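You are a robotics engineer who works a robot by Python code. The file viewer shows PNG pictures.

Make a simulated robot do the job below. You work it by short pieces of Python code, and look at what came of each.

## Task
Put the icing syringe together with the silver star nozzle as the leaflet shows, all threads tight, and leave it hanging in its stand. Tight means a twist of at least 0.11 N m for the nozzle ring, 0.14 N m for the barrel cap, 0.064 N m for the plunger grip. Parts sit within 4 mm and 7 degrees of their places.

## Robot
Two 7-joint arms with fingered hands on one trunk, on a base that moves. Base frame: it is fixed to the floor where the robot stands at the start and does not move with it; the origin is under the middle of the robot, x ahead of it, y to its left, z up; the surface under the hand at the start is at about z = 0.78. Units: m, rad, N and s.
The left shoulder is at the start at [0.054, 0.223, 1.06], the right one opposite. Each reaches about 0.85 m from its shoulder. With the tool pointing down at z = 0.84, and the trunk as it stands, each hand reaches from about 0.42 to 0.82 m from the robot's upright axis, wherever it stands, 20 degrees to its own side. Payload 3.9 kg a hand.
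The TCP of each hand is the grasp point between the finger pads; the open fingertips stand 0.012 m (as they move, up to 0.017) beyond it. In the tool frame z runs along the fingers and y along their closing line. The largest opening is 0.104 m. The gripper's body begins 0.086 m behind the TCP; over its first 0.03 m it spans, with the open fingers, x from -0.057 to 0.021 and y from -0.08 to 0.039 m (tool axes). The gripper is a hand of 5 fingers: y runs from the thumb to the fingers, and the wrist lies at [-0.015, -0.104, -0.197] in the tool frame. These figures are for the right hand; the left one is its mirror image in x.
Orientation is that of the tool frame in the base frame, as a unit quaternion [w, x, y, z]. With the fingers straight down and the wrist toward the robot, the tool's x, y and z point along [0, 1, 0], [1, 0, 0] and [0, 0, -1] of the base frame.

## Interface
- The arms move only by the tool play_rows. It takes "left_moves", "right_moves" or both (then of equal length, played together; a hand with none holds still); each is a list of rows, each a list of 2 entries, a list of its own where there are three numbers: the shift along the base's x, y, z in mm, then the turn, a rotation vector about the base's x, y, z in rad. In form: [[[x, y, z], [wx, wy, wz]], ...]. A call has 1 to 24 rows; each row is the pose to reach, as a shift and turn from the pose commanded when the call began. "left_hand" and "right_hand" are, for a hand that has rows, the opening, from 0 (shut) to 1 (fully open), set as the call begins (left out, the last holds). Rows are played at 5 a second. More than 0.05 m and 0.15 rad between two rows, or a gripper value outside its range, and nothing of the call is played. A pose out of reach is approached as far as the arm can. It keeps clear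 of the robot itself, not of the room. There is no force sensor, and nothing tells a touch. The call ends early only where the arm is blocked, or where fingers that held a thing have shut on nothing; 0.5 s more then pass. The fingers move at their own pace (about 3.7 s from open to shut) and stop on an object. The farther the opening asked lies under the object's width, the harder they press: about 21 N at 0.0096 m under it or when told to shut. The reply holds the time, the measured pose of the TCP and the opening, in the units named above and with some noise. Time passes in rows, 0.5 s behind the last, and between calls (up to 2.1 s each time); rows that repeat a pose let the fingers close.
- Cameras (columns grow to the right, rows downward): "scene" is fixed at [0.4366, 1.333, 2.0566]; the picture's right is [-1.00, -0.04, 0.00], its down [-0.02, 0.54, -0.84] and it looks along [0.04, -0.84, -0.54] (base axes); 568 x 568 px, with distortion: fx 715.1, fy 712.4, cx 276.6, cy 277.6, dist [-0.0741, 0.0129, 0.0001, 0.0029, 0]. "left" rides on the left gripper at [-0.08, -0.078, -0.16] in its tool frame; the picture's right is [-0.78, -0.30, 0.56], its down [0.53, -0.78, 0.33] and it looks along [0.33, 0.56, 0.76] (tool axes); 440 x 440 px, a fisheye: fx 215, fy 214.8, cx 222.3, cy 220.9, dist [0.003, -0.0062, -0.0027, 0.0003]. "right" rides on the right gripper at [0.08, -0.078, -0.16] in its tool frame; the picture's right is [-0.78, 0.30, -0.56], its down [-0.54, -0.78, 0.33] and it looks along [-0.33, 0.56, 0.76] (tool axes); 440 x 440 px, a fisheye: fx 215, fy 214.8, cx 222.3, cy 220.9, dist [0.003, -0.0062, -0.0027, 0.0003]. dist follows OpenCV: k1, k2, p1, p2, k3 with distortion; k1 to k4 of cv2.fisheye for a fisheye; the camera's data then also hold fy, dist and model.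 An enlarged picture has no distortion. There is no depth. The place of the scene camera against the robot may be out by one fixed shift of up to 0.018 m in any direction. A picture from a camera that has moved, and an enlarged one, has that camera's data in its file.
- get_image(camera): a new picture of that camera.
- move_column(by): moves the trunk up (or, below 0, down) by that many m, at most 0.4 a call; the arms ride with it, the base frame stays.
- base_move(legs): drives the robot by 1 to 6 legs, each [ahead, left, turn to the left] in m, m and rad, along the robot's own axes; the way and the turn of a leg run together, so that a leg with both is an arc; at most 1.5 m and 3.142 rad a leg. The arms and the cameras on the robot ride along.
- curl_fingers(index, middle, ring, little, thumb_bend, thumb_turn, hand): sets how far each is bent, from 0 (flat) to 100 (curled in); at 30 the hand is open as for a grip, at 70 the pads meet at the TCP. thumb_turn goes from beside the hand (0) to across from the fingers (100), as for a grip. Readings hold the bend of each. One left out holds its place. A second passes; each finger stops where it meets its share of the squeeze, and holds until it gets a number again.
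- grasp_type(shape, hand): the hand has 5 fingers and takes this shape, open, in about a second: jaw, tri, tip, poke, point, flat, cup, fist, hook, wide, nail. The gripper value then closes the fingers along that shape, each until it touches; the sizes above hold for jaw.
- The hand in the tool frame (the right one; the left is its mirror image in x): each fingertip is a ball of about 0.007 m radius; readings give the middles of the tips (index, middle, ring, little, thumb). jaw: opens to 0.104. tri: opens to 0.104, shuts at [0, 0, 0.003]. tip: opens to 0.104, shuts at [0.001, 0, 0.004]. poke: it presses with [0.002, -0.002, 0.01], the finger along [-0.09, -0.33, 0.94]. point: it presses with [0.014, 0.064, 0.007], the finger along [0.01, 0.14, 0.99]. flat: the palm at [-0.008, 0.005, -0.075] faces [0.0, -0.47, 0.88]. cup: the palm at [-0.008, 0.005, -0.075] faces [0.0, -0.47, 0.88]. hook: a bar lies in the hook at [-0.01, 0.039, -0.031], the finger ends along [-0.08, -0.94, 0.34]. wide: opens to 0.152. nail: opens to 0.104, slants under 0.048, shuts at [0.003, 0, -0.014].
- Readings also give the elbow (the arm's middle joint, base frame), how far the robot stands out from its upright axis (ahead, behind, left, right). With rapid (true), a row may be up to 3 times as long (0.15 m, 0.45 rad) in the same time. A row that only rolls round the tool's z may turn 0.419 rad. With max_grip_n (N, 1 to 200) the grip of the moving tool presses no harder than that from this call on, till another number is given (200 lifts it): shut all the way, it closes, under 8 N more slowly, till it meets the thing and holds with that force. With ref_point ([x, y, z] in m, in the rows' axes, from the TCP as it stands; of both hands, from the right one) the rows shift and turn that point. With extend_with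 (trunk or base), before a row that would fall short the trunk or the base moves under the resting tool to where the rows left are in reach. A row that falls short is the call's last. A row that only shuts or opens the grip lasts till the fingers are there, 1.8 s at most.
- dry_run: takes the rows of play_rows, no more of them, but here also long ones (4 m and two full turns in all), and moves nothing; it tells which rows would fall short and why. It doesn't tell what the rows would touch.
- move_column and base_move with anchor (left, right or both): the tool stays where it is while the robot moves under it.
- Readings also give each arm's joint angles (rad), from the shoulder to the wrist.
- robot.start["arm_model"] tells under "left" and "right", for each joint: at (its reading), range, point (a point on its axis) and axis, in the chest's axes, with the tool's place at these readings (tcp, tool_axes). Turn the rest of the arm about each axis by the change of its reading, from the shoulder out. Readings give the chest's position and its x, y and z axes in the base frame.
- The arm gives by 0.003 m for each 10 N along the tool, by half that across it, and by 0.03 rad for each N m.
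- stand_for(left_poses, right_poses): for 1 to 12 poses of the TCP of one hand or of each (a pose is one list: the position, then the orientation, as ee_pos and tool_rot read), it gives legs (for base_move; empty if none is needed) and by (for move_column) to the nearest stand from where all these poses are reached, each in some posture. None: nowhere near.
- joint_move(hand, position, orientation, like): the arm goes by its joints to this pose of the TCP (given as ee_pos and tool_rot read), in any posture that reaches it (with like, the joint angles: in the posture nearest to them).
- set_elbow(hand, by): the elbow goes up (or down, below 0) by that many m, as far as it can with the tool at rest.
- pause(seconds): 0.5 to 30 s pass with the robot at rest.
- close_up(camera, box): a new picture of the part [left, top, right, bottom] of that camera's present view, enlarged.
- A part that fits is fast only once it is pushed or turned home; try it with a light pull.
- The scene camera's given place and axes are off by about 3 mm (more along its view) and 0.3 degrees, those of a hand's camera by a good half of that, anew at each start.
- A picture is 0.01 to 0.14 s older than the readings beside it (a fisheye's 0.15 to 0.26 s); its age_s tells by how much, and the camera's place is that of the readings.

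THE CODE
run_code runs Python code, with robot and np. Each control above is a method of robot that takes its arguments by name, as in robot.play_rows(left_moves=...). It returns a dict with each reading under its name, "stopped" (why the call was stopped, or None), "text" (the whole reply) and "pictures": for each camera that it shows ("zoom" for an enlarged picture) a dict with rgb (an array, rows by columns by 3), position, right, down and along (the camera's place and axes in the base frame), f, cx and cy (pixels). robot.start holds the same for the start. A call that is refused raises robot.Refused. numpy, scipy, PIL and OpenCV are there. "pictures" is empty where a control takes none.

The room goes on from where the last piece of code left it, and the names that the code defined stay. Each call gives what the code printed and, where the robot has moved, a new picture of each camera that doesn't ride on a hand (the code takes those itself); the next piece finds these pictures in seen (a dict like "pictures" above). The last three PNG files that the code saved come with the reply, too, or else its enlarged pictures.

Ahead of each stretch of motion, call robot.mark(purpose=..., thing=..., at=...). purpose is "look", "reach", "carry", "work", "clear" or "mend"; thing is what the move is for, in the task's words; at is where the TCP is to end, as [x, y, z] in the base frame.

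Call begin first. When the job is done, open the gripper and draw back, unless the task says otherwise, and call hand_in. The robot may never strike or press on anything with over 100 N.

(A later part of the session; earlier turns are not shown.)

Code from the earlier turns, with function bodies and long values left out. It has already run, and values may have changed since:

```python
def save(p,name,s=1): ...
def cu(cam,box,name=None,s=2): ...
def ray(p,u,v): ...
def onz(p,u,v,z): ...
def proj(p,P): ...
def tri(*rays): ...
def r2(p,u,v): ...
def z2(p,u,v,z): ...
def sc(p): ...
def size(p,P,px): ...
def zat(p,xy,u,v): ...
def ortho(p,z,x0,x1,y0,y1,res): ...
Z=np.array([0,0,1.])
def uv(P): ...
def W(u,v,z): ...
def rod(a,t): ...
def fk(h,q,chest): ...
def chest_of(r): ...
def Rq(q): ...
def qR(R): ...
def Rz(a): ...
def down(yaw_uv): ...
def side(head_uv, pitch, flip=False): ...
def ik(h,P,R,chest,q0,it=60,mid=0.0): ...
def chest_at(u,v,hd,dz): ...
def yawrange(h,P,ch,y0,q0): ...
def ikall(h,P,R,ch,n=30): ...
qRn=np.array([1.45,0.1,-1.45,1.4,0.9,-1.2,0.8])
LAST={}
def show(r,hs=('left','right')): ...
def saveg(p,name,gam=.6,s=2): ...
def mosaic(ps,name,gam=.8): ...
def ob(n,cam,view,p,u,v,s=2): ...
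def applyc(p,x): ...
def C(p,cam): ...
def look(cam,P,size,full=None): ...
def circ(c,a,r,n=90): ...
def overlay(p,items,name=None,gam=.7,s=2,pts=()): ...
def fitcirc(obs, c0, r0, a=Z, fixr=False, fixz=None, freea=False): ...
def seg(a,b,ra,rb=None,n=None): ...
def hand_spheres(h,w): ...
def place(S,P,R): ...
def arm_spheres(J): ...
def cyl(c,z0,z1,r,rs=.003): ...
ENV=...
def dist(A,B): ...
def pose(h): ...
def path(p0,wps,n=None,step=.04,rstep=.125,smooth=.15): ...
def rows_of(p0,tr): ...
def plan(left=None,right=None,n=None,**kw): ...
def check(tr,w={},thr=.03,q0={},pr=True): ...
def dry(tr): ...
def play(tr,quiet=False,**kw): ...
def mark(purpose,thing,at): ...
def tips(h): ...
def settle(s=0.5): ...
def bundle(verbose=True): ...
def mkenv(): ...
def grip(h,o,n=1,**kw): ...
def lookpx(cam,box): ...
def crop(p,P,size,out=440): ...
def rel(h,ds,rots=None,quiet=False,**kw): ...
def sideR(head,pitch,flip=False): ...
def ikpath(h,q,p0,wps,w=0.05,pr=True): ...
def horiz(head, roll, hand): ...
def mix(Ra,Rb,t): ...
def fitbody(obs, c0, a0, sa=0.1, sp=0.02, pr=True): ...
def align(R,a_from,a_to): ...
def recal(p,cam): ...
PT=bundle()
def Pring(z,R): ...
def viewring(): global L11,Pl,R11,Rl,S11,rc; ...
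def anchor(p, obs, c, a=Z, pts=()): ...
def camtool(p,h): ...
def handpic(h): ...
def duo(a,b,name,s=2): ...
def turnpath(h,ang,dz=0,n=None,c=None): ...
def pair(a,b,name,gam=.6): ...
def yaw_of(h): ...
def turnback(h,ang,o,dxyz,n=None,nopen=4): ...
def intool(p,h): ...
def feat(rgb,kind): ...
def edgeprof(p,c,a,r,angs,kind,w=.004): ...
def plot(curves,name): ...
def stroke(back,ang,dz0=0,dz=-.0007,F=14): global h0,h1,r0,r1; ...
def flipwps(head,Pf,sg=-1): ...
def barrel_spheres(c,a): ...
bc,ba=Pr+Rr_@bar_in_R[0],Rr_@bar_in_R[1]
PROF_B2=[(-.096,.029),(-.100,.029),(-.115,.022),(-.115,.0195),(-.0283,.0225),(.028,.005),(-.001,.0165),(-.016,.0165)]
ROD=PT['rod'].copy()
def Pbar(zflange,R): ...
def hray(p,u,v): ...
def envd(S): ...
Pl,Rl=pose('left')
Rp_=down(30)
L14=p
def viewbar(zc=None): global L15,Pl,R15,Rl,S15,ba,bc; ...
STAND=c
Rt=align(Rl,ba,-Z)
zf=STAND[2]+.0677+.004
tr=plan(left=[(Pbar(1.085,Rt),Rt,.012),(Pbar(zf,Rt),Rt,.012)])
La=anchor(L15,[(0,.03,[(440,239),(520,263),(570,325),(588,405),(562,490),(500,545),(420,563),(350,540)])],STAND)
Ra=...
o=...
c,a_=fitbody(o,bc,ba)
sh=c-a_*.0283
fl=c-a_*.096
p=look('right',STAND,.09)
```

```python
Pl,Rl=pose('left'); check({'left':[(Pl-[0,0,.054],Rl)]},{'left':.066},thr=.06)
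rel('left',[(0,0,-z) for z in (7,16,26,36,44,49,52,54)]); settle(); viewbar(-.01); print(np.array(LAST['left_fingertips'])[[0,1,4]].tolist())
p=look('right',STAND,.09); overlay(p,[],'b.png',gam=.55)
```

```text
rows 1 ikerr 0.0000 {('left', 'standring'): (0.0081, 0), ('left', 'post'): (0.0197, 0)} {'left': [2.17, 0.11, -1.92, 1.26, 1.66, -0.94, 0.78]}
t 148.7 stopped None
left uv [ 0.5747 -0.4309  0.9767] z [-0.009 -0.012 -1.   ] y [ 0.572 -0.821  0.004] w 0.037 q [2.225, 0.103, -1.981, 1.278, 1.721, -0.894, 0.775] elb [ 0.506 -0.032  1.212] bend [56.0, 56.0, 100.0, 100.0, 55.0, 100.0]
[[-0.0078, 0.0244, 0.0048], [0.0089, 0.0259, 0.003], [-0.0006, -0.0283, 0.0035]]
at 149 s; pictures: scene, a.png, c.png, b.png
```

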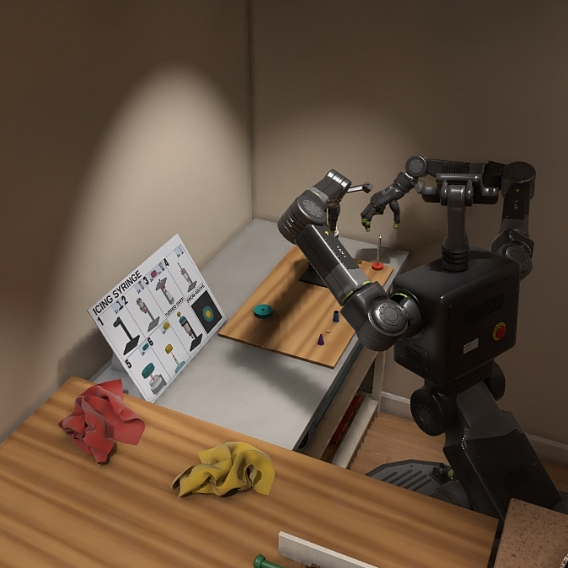

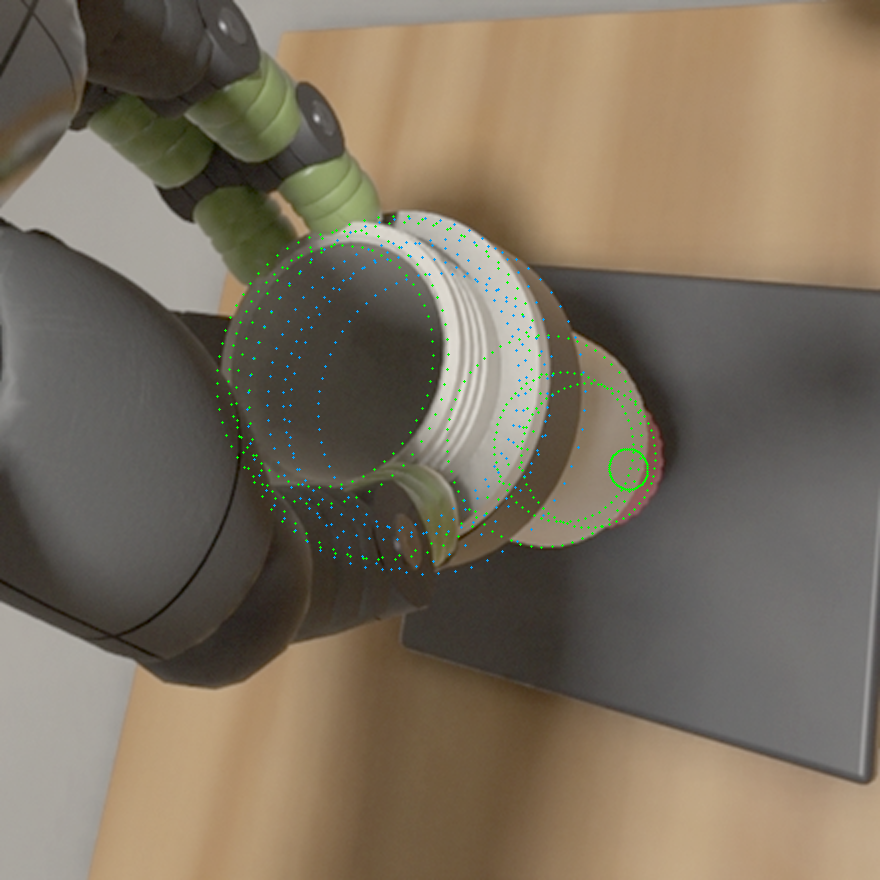

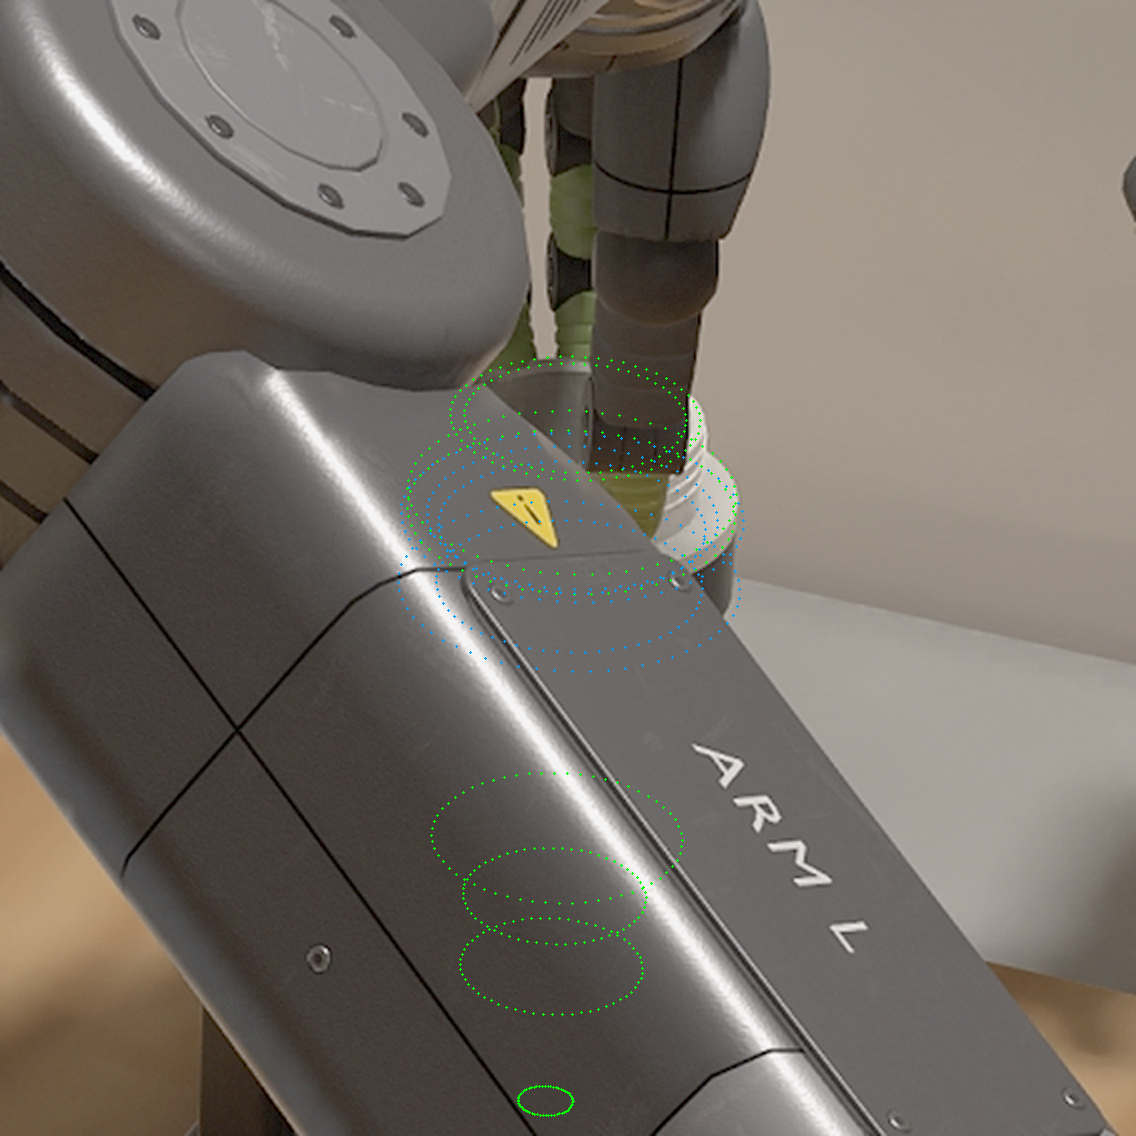

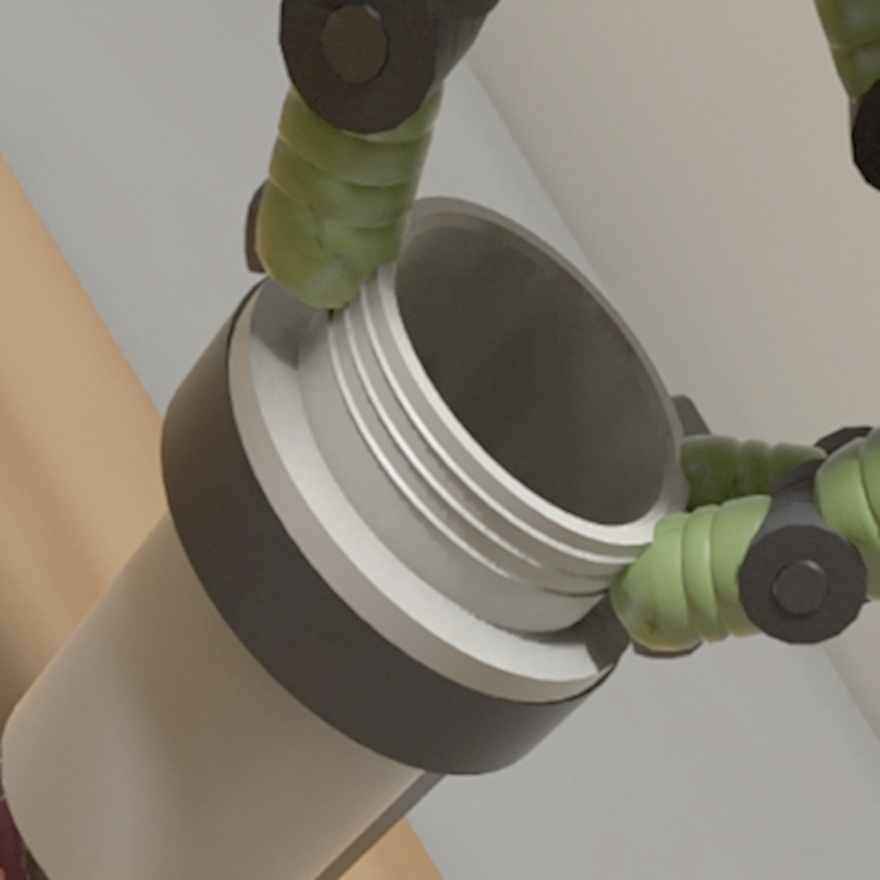

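```python
mark('clear','barrel',STAND+[0,0,.08])
r=robot.play_rows(left_moves=[[[0,0,0],[0,0,0]]],right_moves=[[[0,0,0],[0,0,0]]],left_hand=.72,right_hand=.28); show(r)
ENV['barrel']=np.vstack([cyl(STAND,.891,.978,.0225),cyl(STAND,.959,.963,.029),cyl(STAND,.863,.88,.0165),cyl(STAND,.835,.863,.007)])
print(yaw_of('left'))
for a in (-60,-75,-90,60,75,90): print(a,end=' '); print(robot.dry_run(left_moves=rows_of(pose('left'),turnpath('left',a)['left']))['text'].split('\n')[0][:150])
ch=chest_of(LAST)
for z in (.975,1.02,1.1): print(z,yawrange('right',np.r_[STAND[:2],z],ch,0,qRn),yawrange('left',np.r_[STAND[:2],z],ch,-60,qRn))
print('cap R',yawrange('right',PT['cap'],ch,15,qRn))
R16=look('right',ROD-[0,0,.05],.13); PROF_PL=[(0,.002),(-.001,.003),(-.0105,.0041),(-.115,.0041),(-.115,.019),(-.126,.019)]
overlay(R16,[(ROD,Z,PROF_PL)],'a.png',pts=tips('right'))
L16=look('left',ROD-[0,0,.05],.13); overlay(L16,[(ROD,Z,PROF_PL)],'b.png',pts=tips('right'))
```

```text
t 151.3 stopped None
left uv [ 0.5736 -0.4315  0.9751] z [-0.009 -0.009 -1.   ] y [ 0.572 -0.821  0.003] w 0.0746 q [2.225, 0.103, -1.983, 1.281, 1.719, -0.892, 0.777] elb [ 0.503 -0.032  1.21 ] bend [41.0, 41.0, 95.0, 96.0, 41.0, 99.0]
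right uv [ 0.4434 -0.5526  0.9505] z [-0.002  0.001 -1.   ] y [ 0.866  0.5   -0.001] w 0.0289 q [2.279, 0.908, -2.115, 1.529, 2.288, -0.96, -0.67] elb [ 0.056 -0.59   1.164] bend [59.0, 58.0, 95.0, 96.0, 59.0, 100.0]
-55.14157245208898
-60 every row is in reach
-75 every row is in reach
-90 left hand would fall short: row 11, 12 (row 11: the arm is stretched; short by 0.001 m and 0.105 rad; no clear posture reaches the last pose from here
60 every row is in reach
75 every row is in reach
90 left hand would fall short: row 12 (row 12: the arm would meet the robot's body; short by 0.0 m and 0.14 rad; no clear posture reaches the last pose f
0.975 ([-105, 90], -0.55) ([-120, 15], -0.14)
1.02 ([-105, 75], -0.54) ([-120, 15], -0.15)
1.1 ([-90, 60], -0.53) ([-105, 0], -0.13)
cap R ([-15, 60], -0.36)
at 151 s; pictures: scene, a.png, b.png
```

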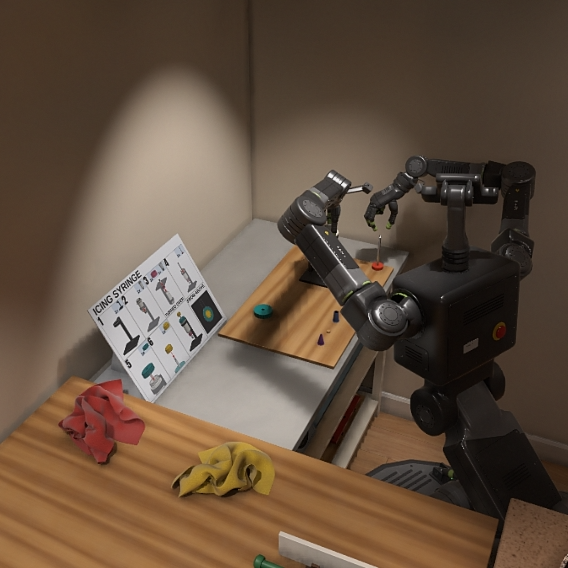

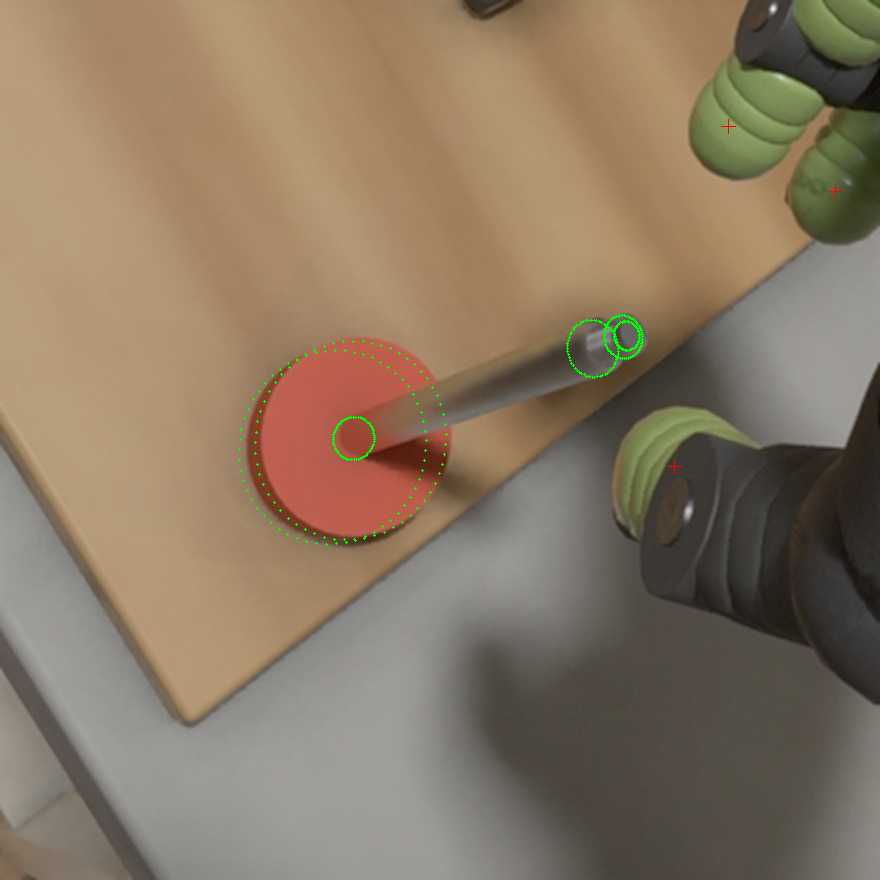

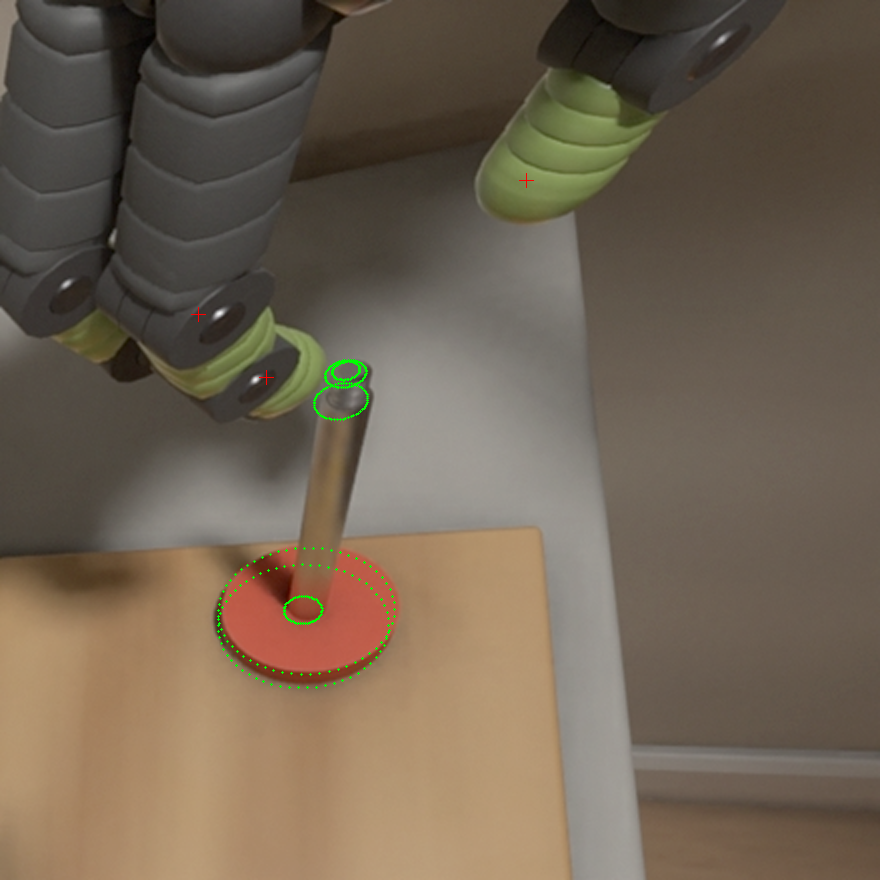

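```python
rt,e=tri(r2(R16,630,335),r2(L16,351,372)); print(uv(rt),uv(ROD),e)
rt=z2(R16,630,335,.9185); ROD=(rt+ROD)/2; print(uv(ROD))
CAP=PT['cap'].copy(); Rc=down(-70); Pl,Rl=pose('left')
gp=np.array([ROD[0],ROD[1],.9185-.0185])-Rp_[:,1]*.001
tr=plan(left=[(Pl+[0,0,.04],Rl,.02),(W(.66,-.22,1.0),Rc),(CAP+[0,0,.08],Rc),(CAP+[0,0,.03],Rc,.025)],right=[(gp+[0,0,.025],Rp_,.005),(gp,Rp_,.005)]); check(tr); dry(tr)
mark('reach','plunger',gp)
play(tr); settle(); Pr,Rr_=pose('right'); print((ROD-Pr)@Rr_)
R16=look('right',ROD-[0,0,.02],.08); overlay(R16,[(ROD,Z,PROF_PL)],'a.png',pts=tips('right'))
BC=np.array([STAND[0],STAND[1],STAND[2]-.096])
L16=look('left',STAND-[0,0,.04],.18); overlay(L16,[(BC,-Z,PROF_B2)],'b.png')
S16=look('scene',STAND-[0,0,.04],.2); overlay(S16,[(BC,-Z,PROF_B2)],'c.png')
```

```text
[ 0.4435 -0.5519  0.9186] [ 0.4439 -0.5523  0.9179] [np.float64(0.0006488333353372074), np.float64(0.0006488333353371708)]
[ 0.444  -0.5524  0.9182]
rows 15 ikerr 0.0000 {('left', 'standring'): (0.0244, 0), ('left', 'cap'): (0.0245, 14), ('left', 'barrel'): (0.0154, 0), ('right', 'rod'): (0.0096, 9)} {'left': [1.66, 0.97, -1.56, 1.72, 1.49, -0.89, 0.07], 'right': [1.71, 0.99, -1.43, 1.55, 1.88, -1.13, -0.54]}
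every row is in reach
left fingertips at the last pose, as now bent (base frame): [[0.56, -0.447, 0.834], [0.577, -0.448, 0.835], [0.595, -0.397, 0.894], [0.606, -0.397, 0.9], [0.572, -0.357, 0.835]]
right fingertips at the last pose, as now bent (base frame): [[0.223, -0.666, 0.894], [0.227, -0.684, 0.894], [0.2, -0.704, 0.953], [0.201, -0.715, 0.96], [0.181, -0.681, 0.895]]
t 155.5 stopped None
left uv [ 0.6797 -0.1598  0.8397] z [ 0.003  0.003 -1.   ] y [ 0.343 -0.939 -0.002] w 0.0747 q [2.005, 0.934, -2.03, 1.716, 1.669, -0.675, 0.052] elb [0.545 0.217 1.11 ] bend [41.0, 41.0, 95.0, 96.0, 41.0, 99.0]
right uv [ 0.4446 -0.5531  0.8978] z [-0.002  0.001 -1.   ] y [ 0.865  0.502 -0.001] w 0.0289 q [2.173, 0.925, -2.121, 1.555, 2.246, -0.862, -0.702] elb [ 0.062 -0.599  1.144] bend [59.0, 58.0, 95.0, 96.0, 59.0, 100.0]
 err mm [0.9 1.7 1.5] mrad [ 3. -3.  1.]
 err mm [ 1.5 -0.3 -2.2] mrad [1. 2. 2.]
[ 0.001  -0.0001 -0.0205]
at 156 s; pictures: scene, a.png, b.png, c.png
```

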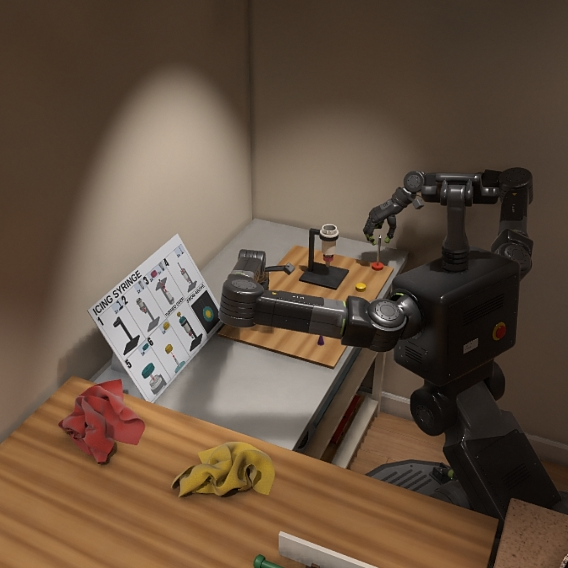

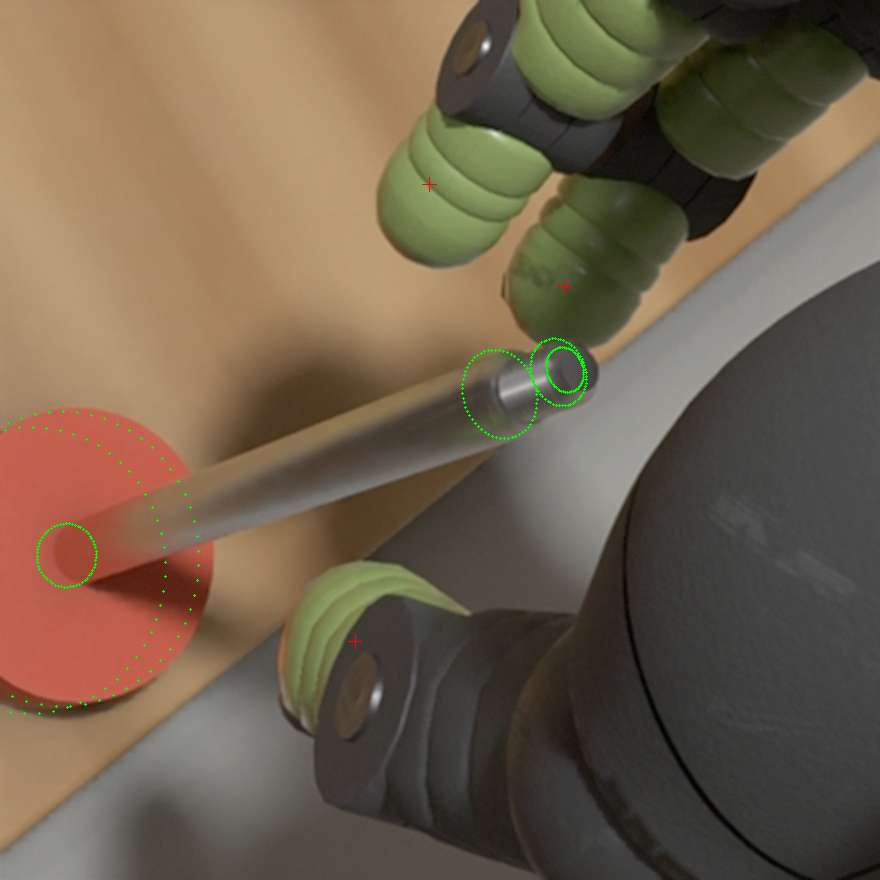

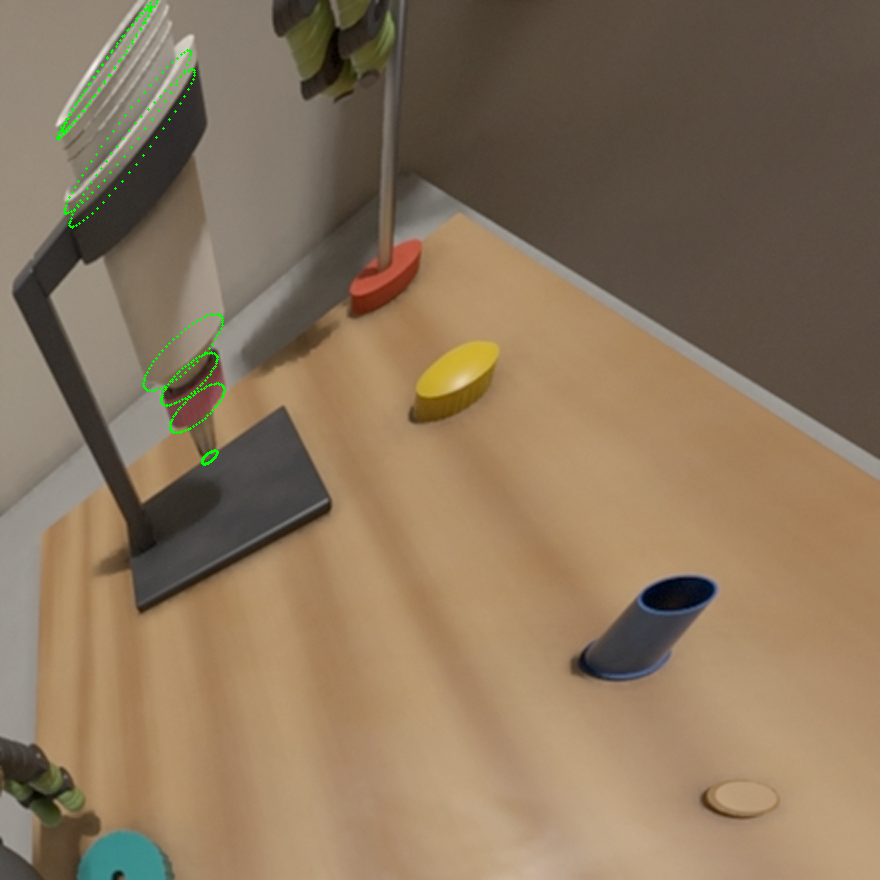

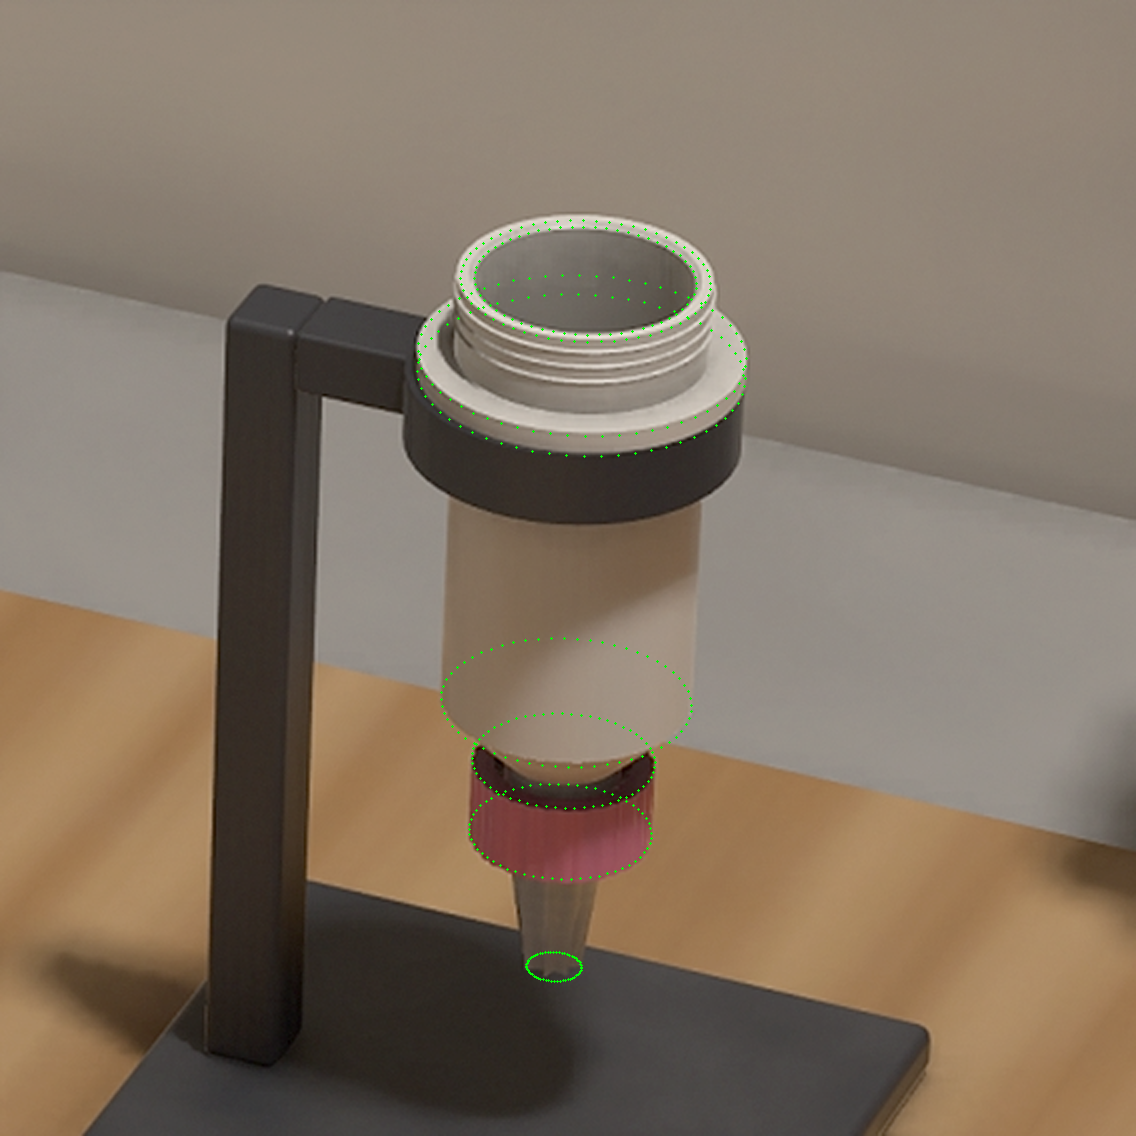

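```python
grip('right',0,max_grip_n=10); settle(); print(np.array(LAST['right_fingertips'])[[0,1,4]].tolist(),LAST['right_grip_width'])
R16=look('right',ROD-[0,0,.03],.09); overlay(R16,[(ROD,Z,PROF_PL)],'a.png',pts=tips('right'))
S16=look('scene',ROD-[0,0,.06],.2); overlay(S16,[(ROD,Z,PROF_PL)],'c.png')
```

```text
t 157.9 stopped None
right uv [ 0.4445 -0.5531  0.8975] z [-0.002  0.001 -1.   ] y [ 0.865  0.502 -0.001] w 0.0001 q [2.173, 0.925, -2.122, 1.555, 2.246, -0.86, -0.702] elb [ 0.062 -0.599  1.144] bend [71.0, 72.0, 98.0, 100.0, 72.0, 100.0]
[[0.0083, 0.0048, 0.0031], [-0.0092, 0.0017, 0.0028], [0.0004, -0.003, 0.0015]]
[[0.0083, 0.0048, 0.0031], [-0.0092, 0.0017, 0.0028], [0.0017, -0.0031, 0.0009]] 0.0001
at 158 s; pictures: scene, a.png, c.png
```

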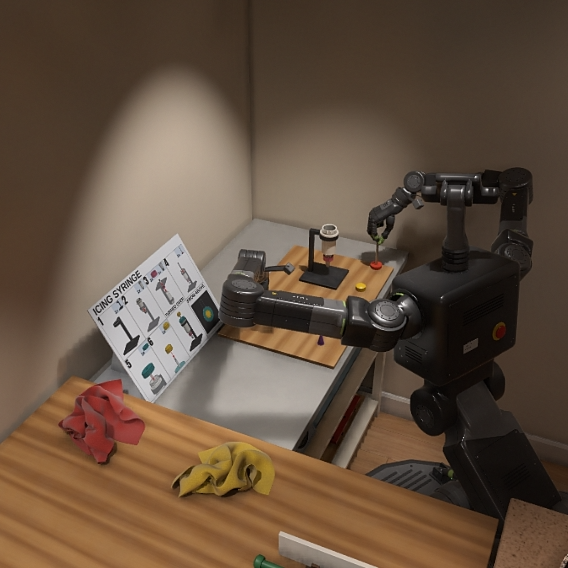

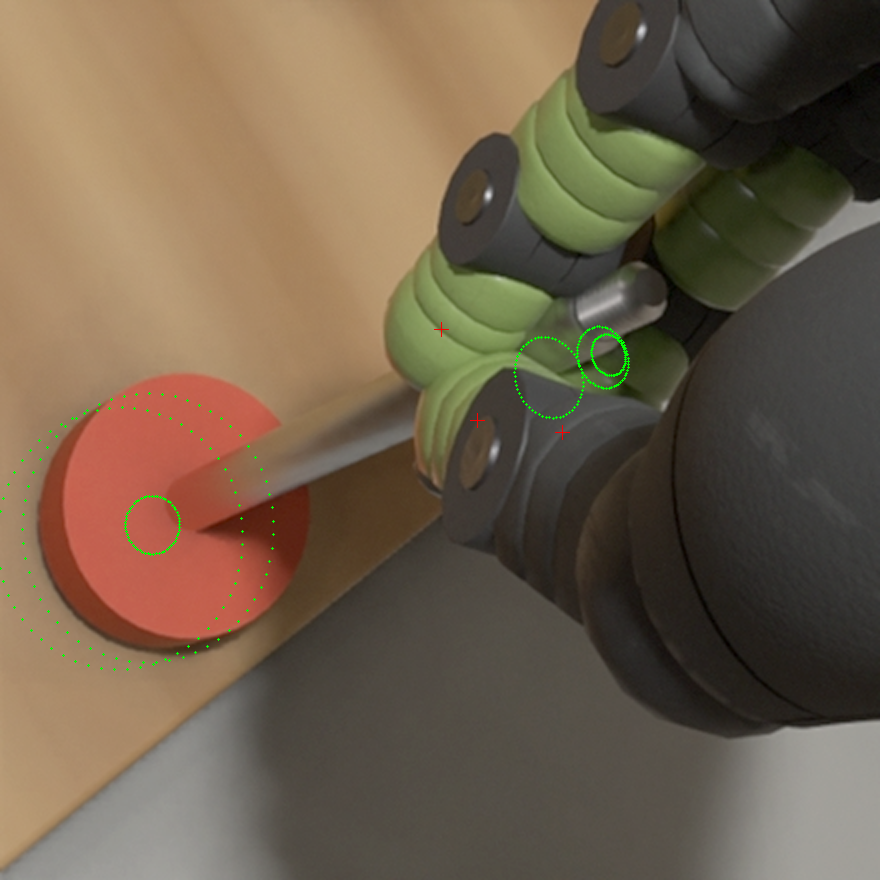

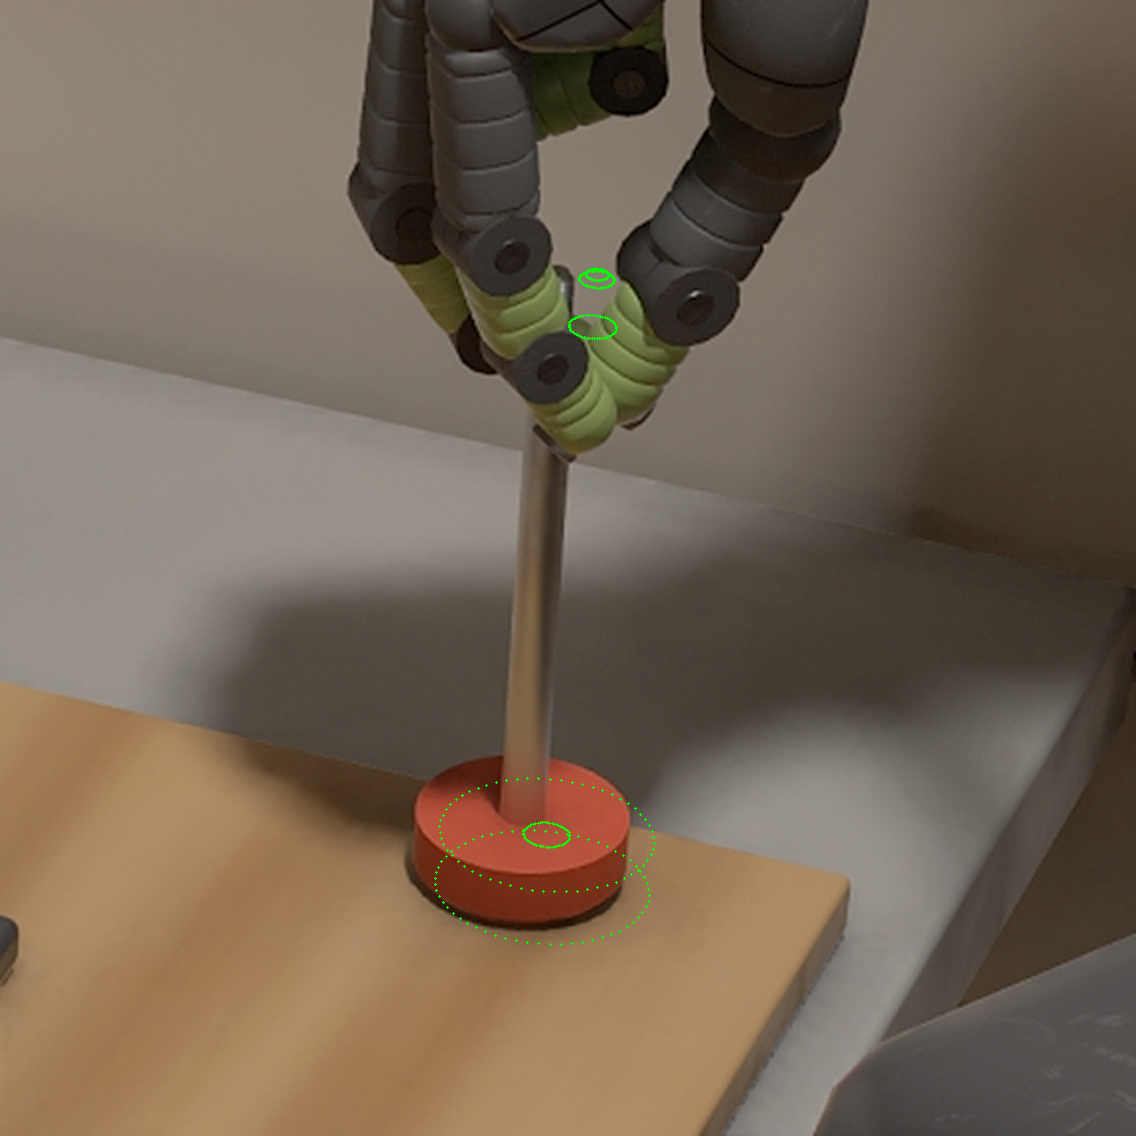

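```python
mark('carry','plunger',STAND+[0,0,.135])
hp0=lookpx('right',[130,205,250,325])
rel('right',[(0,0,2),(0,0,5),(0,0,8)]); settle(); print(np.array(LAST['right_fingertips'])[[0,1,4]].tolist(),LAST['right_grip_width'])
hp1=lookpx('right',[130,205,250,325]); duo(hp0,hp1,'a.png')
S16=look('scene',ROD-[0,0,.06],.2); overlay(S16,[(ROD,Z,PROF_PL)],'c.png')
L16=look('left',ROD-[0,0,.02],.1); overlay(L16,[(ROD,Z,PROF_PL)],'b.png')
```

```text
t 159.6 stopped None
right uv [ 0.443  -0.5541  0.9047] z [-0.002  0.001 -1.   ] y [ 0.865  0.502 -0.001] w 0.0001 q [2.182, 0.925, -2.112, 1.548, 2.248, -0.88, -0.698] elb [ 0.059 -0.599  1.15 ] bend [70.0, 72.0, 100.0, 100.0, 72.0, 100.0]
[[0.0081, 0.0032, 0.0029], [-0.0092, 0.0017, 0.0028], [0.0014, -0.0012, 0.002]] 0.0001
at 160 s; pictures: scene, a.png, c.png, b.png
```

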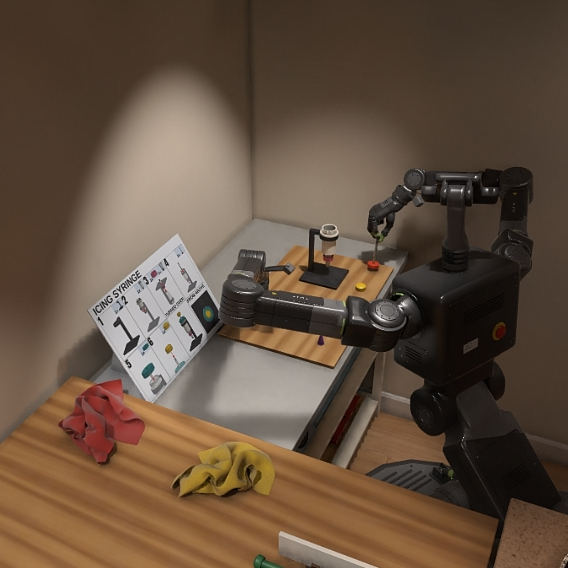

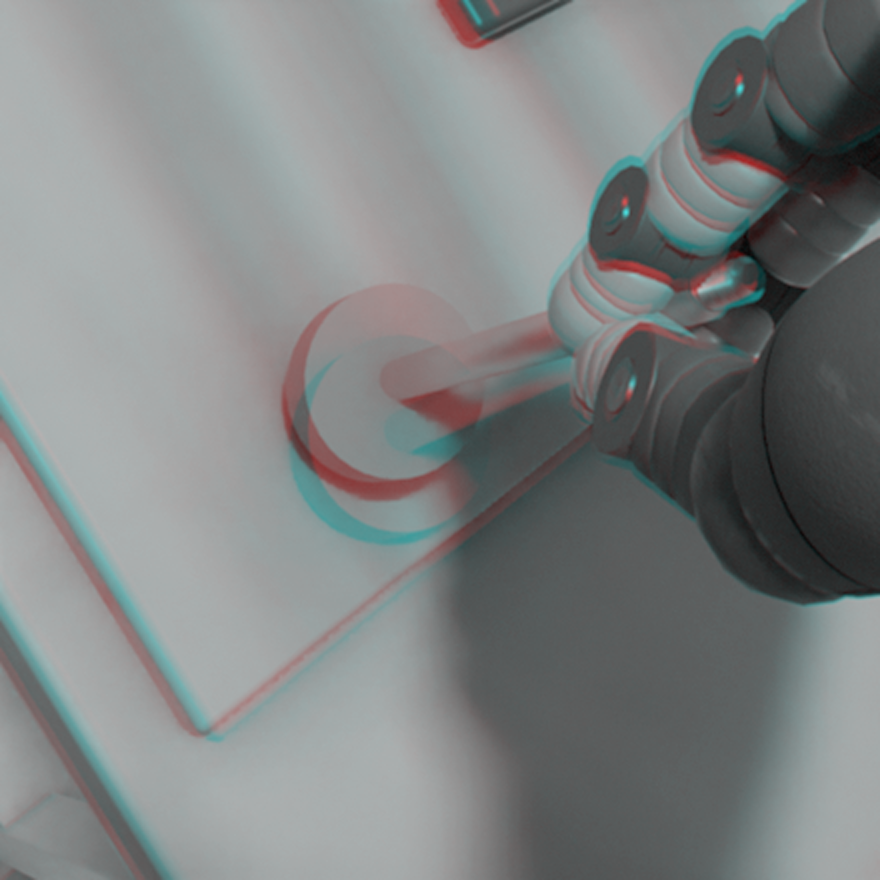

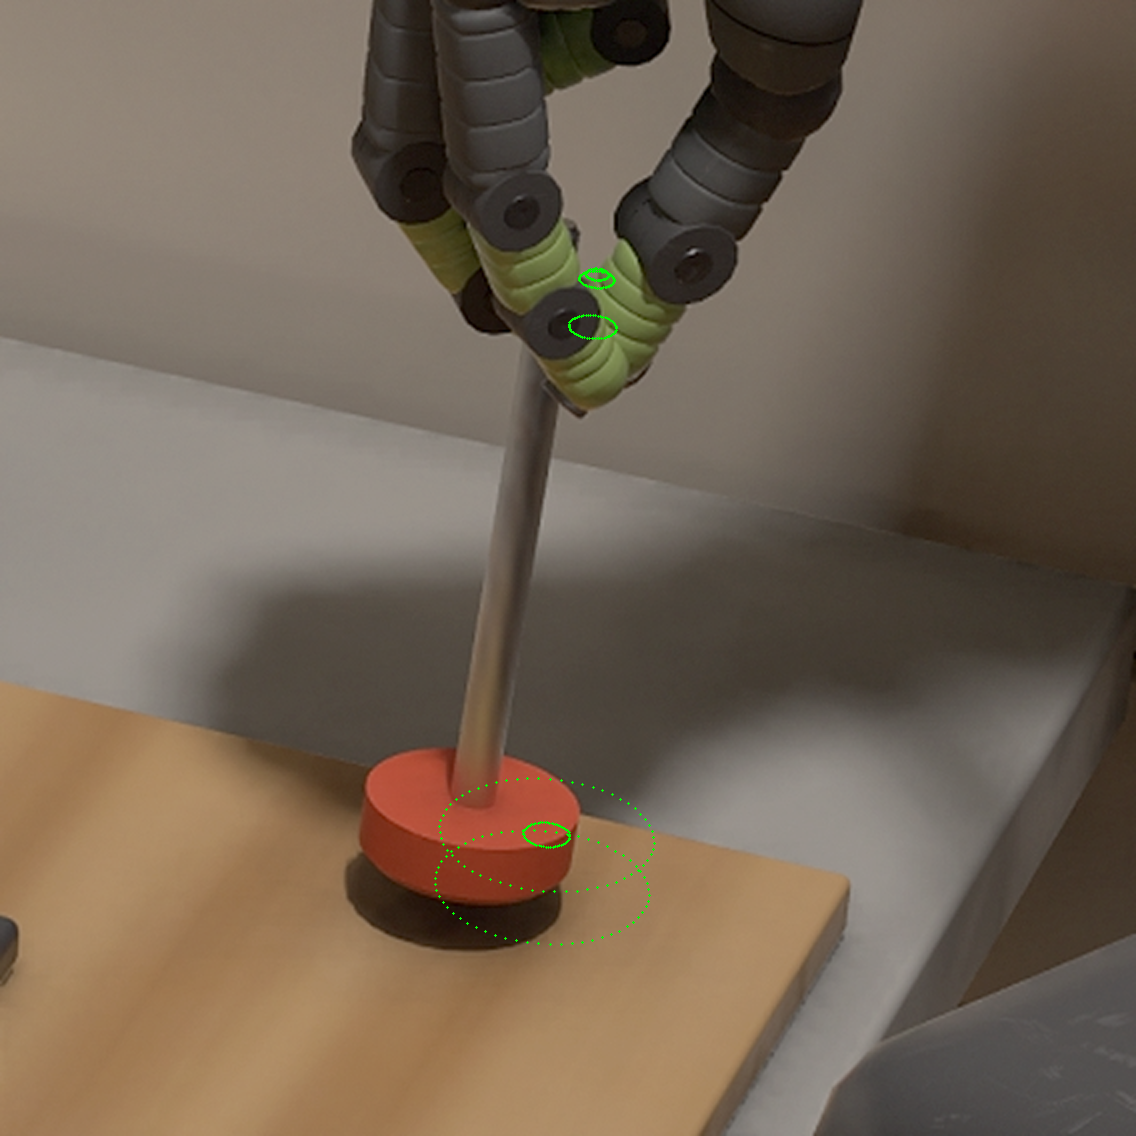

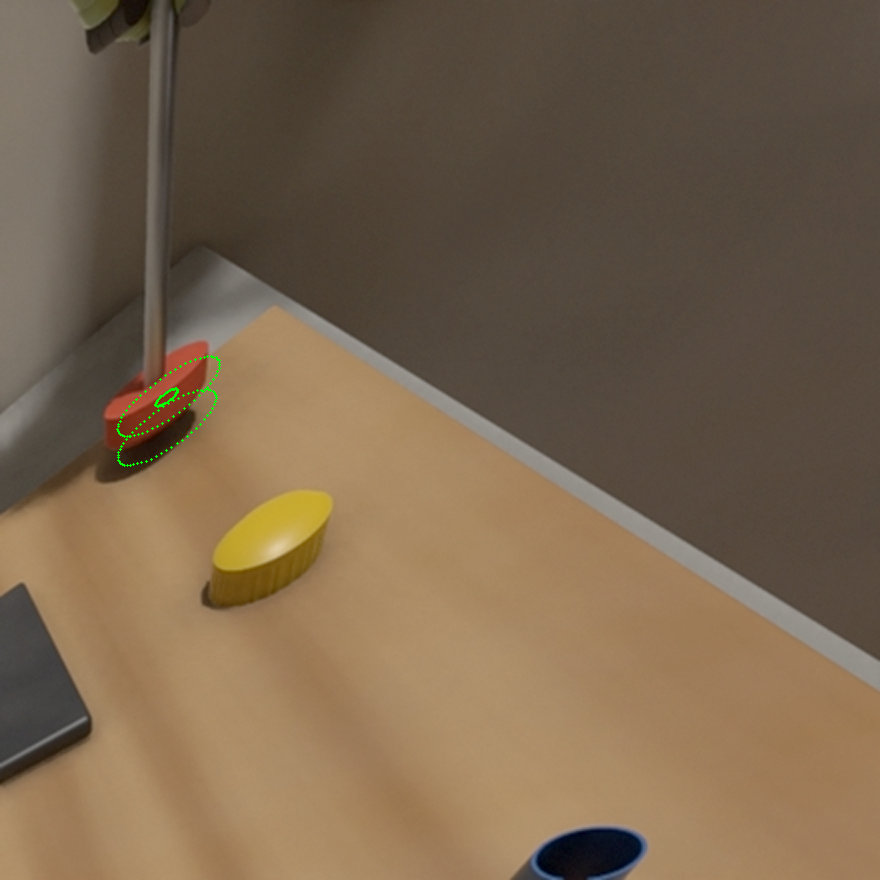

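```python
top,e1=tri(r2(S16,568,226),r2(hp1,746,268)); pis,e2=tri(r2(S16,472,800),r2(hp1,396,381),r2(L16,156,383)); print(uv(top),e1,uv(pis),e2,np.linalg.norm(top-pis))
ax=(top-pis)/np.linalg.norm(top-pis); print(uv(ax)); Pr,Rr_=pose('right'); print((top-Pr)@Rr_,(pis-Pr)@Rr_)
p=look('right',Pr,.05); overlay(p,[],'a.png',gam=.6,pts=tips('right'))
```

```text
[ 0.4495 -0.5493  0.9288] [np.float64(0.0006758294069093552), np.float64(0.0006758294069093542)] [ 0.453  -0.5428  0.8144] [np.float64(0.002494331287523224), np.float64(0.0012938777994484535), np.float64(0.0019872573383177797)] 0.11461133534925662
[-0.0307 -0.0563  0.9979]
[ 0.0009  0.0081 -0.0241] [0.0046 0.0145 0.0903]
at 160 s; pictures: a.png
```

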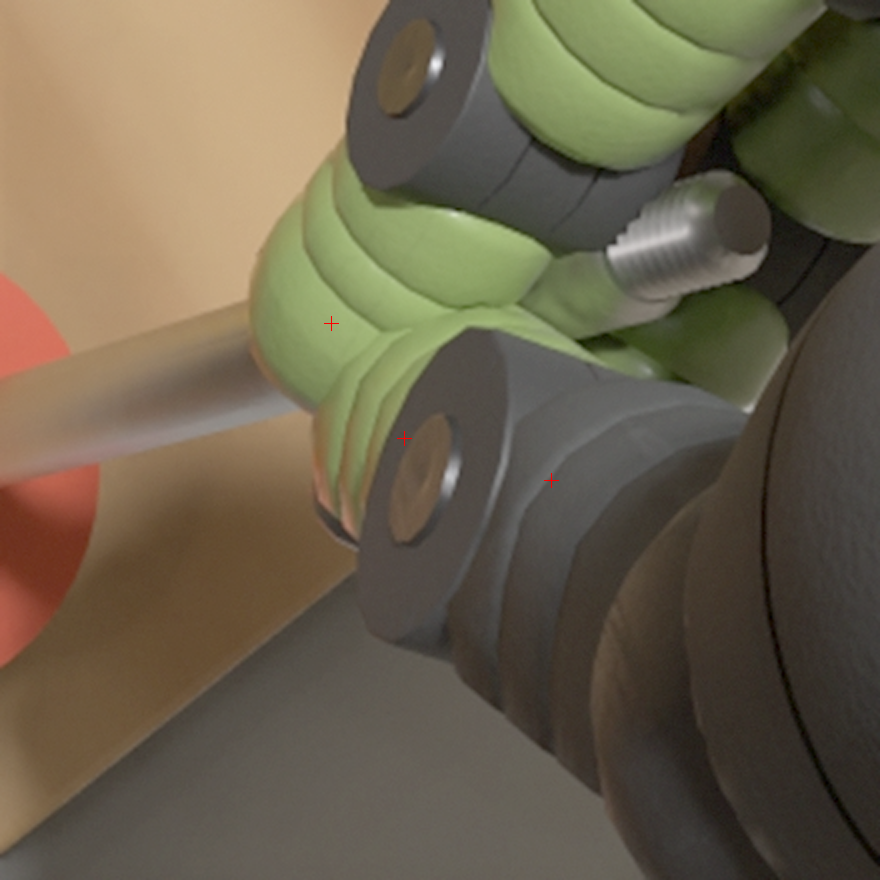

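```python
ax=ax+W(-.012,0,0); ax/=np.linalg.norm(ax)
Rt=align(Rr_,ax,Z); gpt=top-ax*.024
Pt=gpt+Rt@Rr_.T@(Pr-gpt)-[0,0,.0112]
mark('mend','plunger',Pt)
play(plan(right=[(Pt+[0,0,.005],Rt,.004),(Pt,Rt,.003)]))
r=robot.curl_fingers(hand='right',thumb_bend=55); show(r,('right',)); print(np.array(LAST['right_fingertips'])[[0,1,4]].tolist())
hp1=lookpx('right',[130,205,250,325]); overlay(hp1,[],'a.png',gam=.6)
S16=look('scene',ROD-[0,0,.06],.2); overlay(S16,[(ROD,Z,PROF_PL)],'c.png')
```

```text
t 161.3 stopped None
right uv [ 0.4431 -0.5525  0.8964] z [-0.042 -0.06  -0.997] y [ 0.864  0.499 -0.066] w 0.0001 q [2.18, 0.902, -2.112, 1.567, 2.155, -0.888, -0.628] elb [ 0.067 -0.597  1.149] bend [71.0, 71.0, 100.0, 100.0, 73.0, 100.0]
 err mm [0.2 1.6 2.2] mrad [-4. -3.  0.]
t 162.5 stopped None
right uv [ 0.4443 -0.5536  0.8966] z [-0.042 -0.06  -0.997] y [ 0.864  0.499 -0.066] w 0.0163 q [2.178, 0.902, -2.112, 1.567, 2.155, -0.888, -0.628] elb [ 0.067 -0.597  1.149] bend [72.0, 72.0, 100.0, 100.0, 58.0, 100.0]
[[0.0074, 0.0009, 0.0018], [-0.0093, 0.0002, 0.003], [-0.0021, -0.0287, 0.0025]]
at 163 s; pictures: scene, a.png, c.png
```

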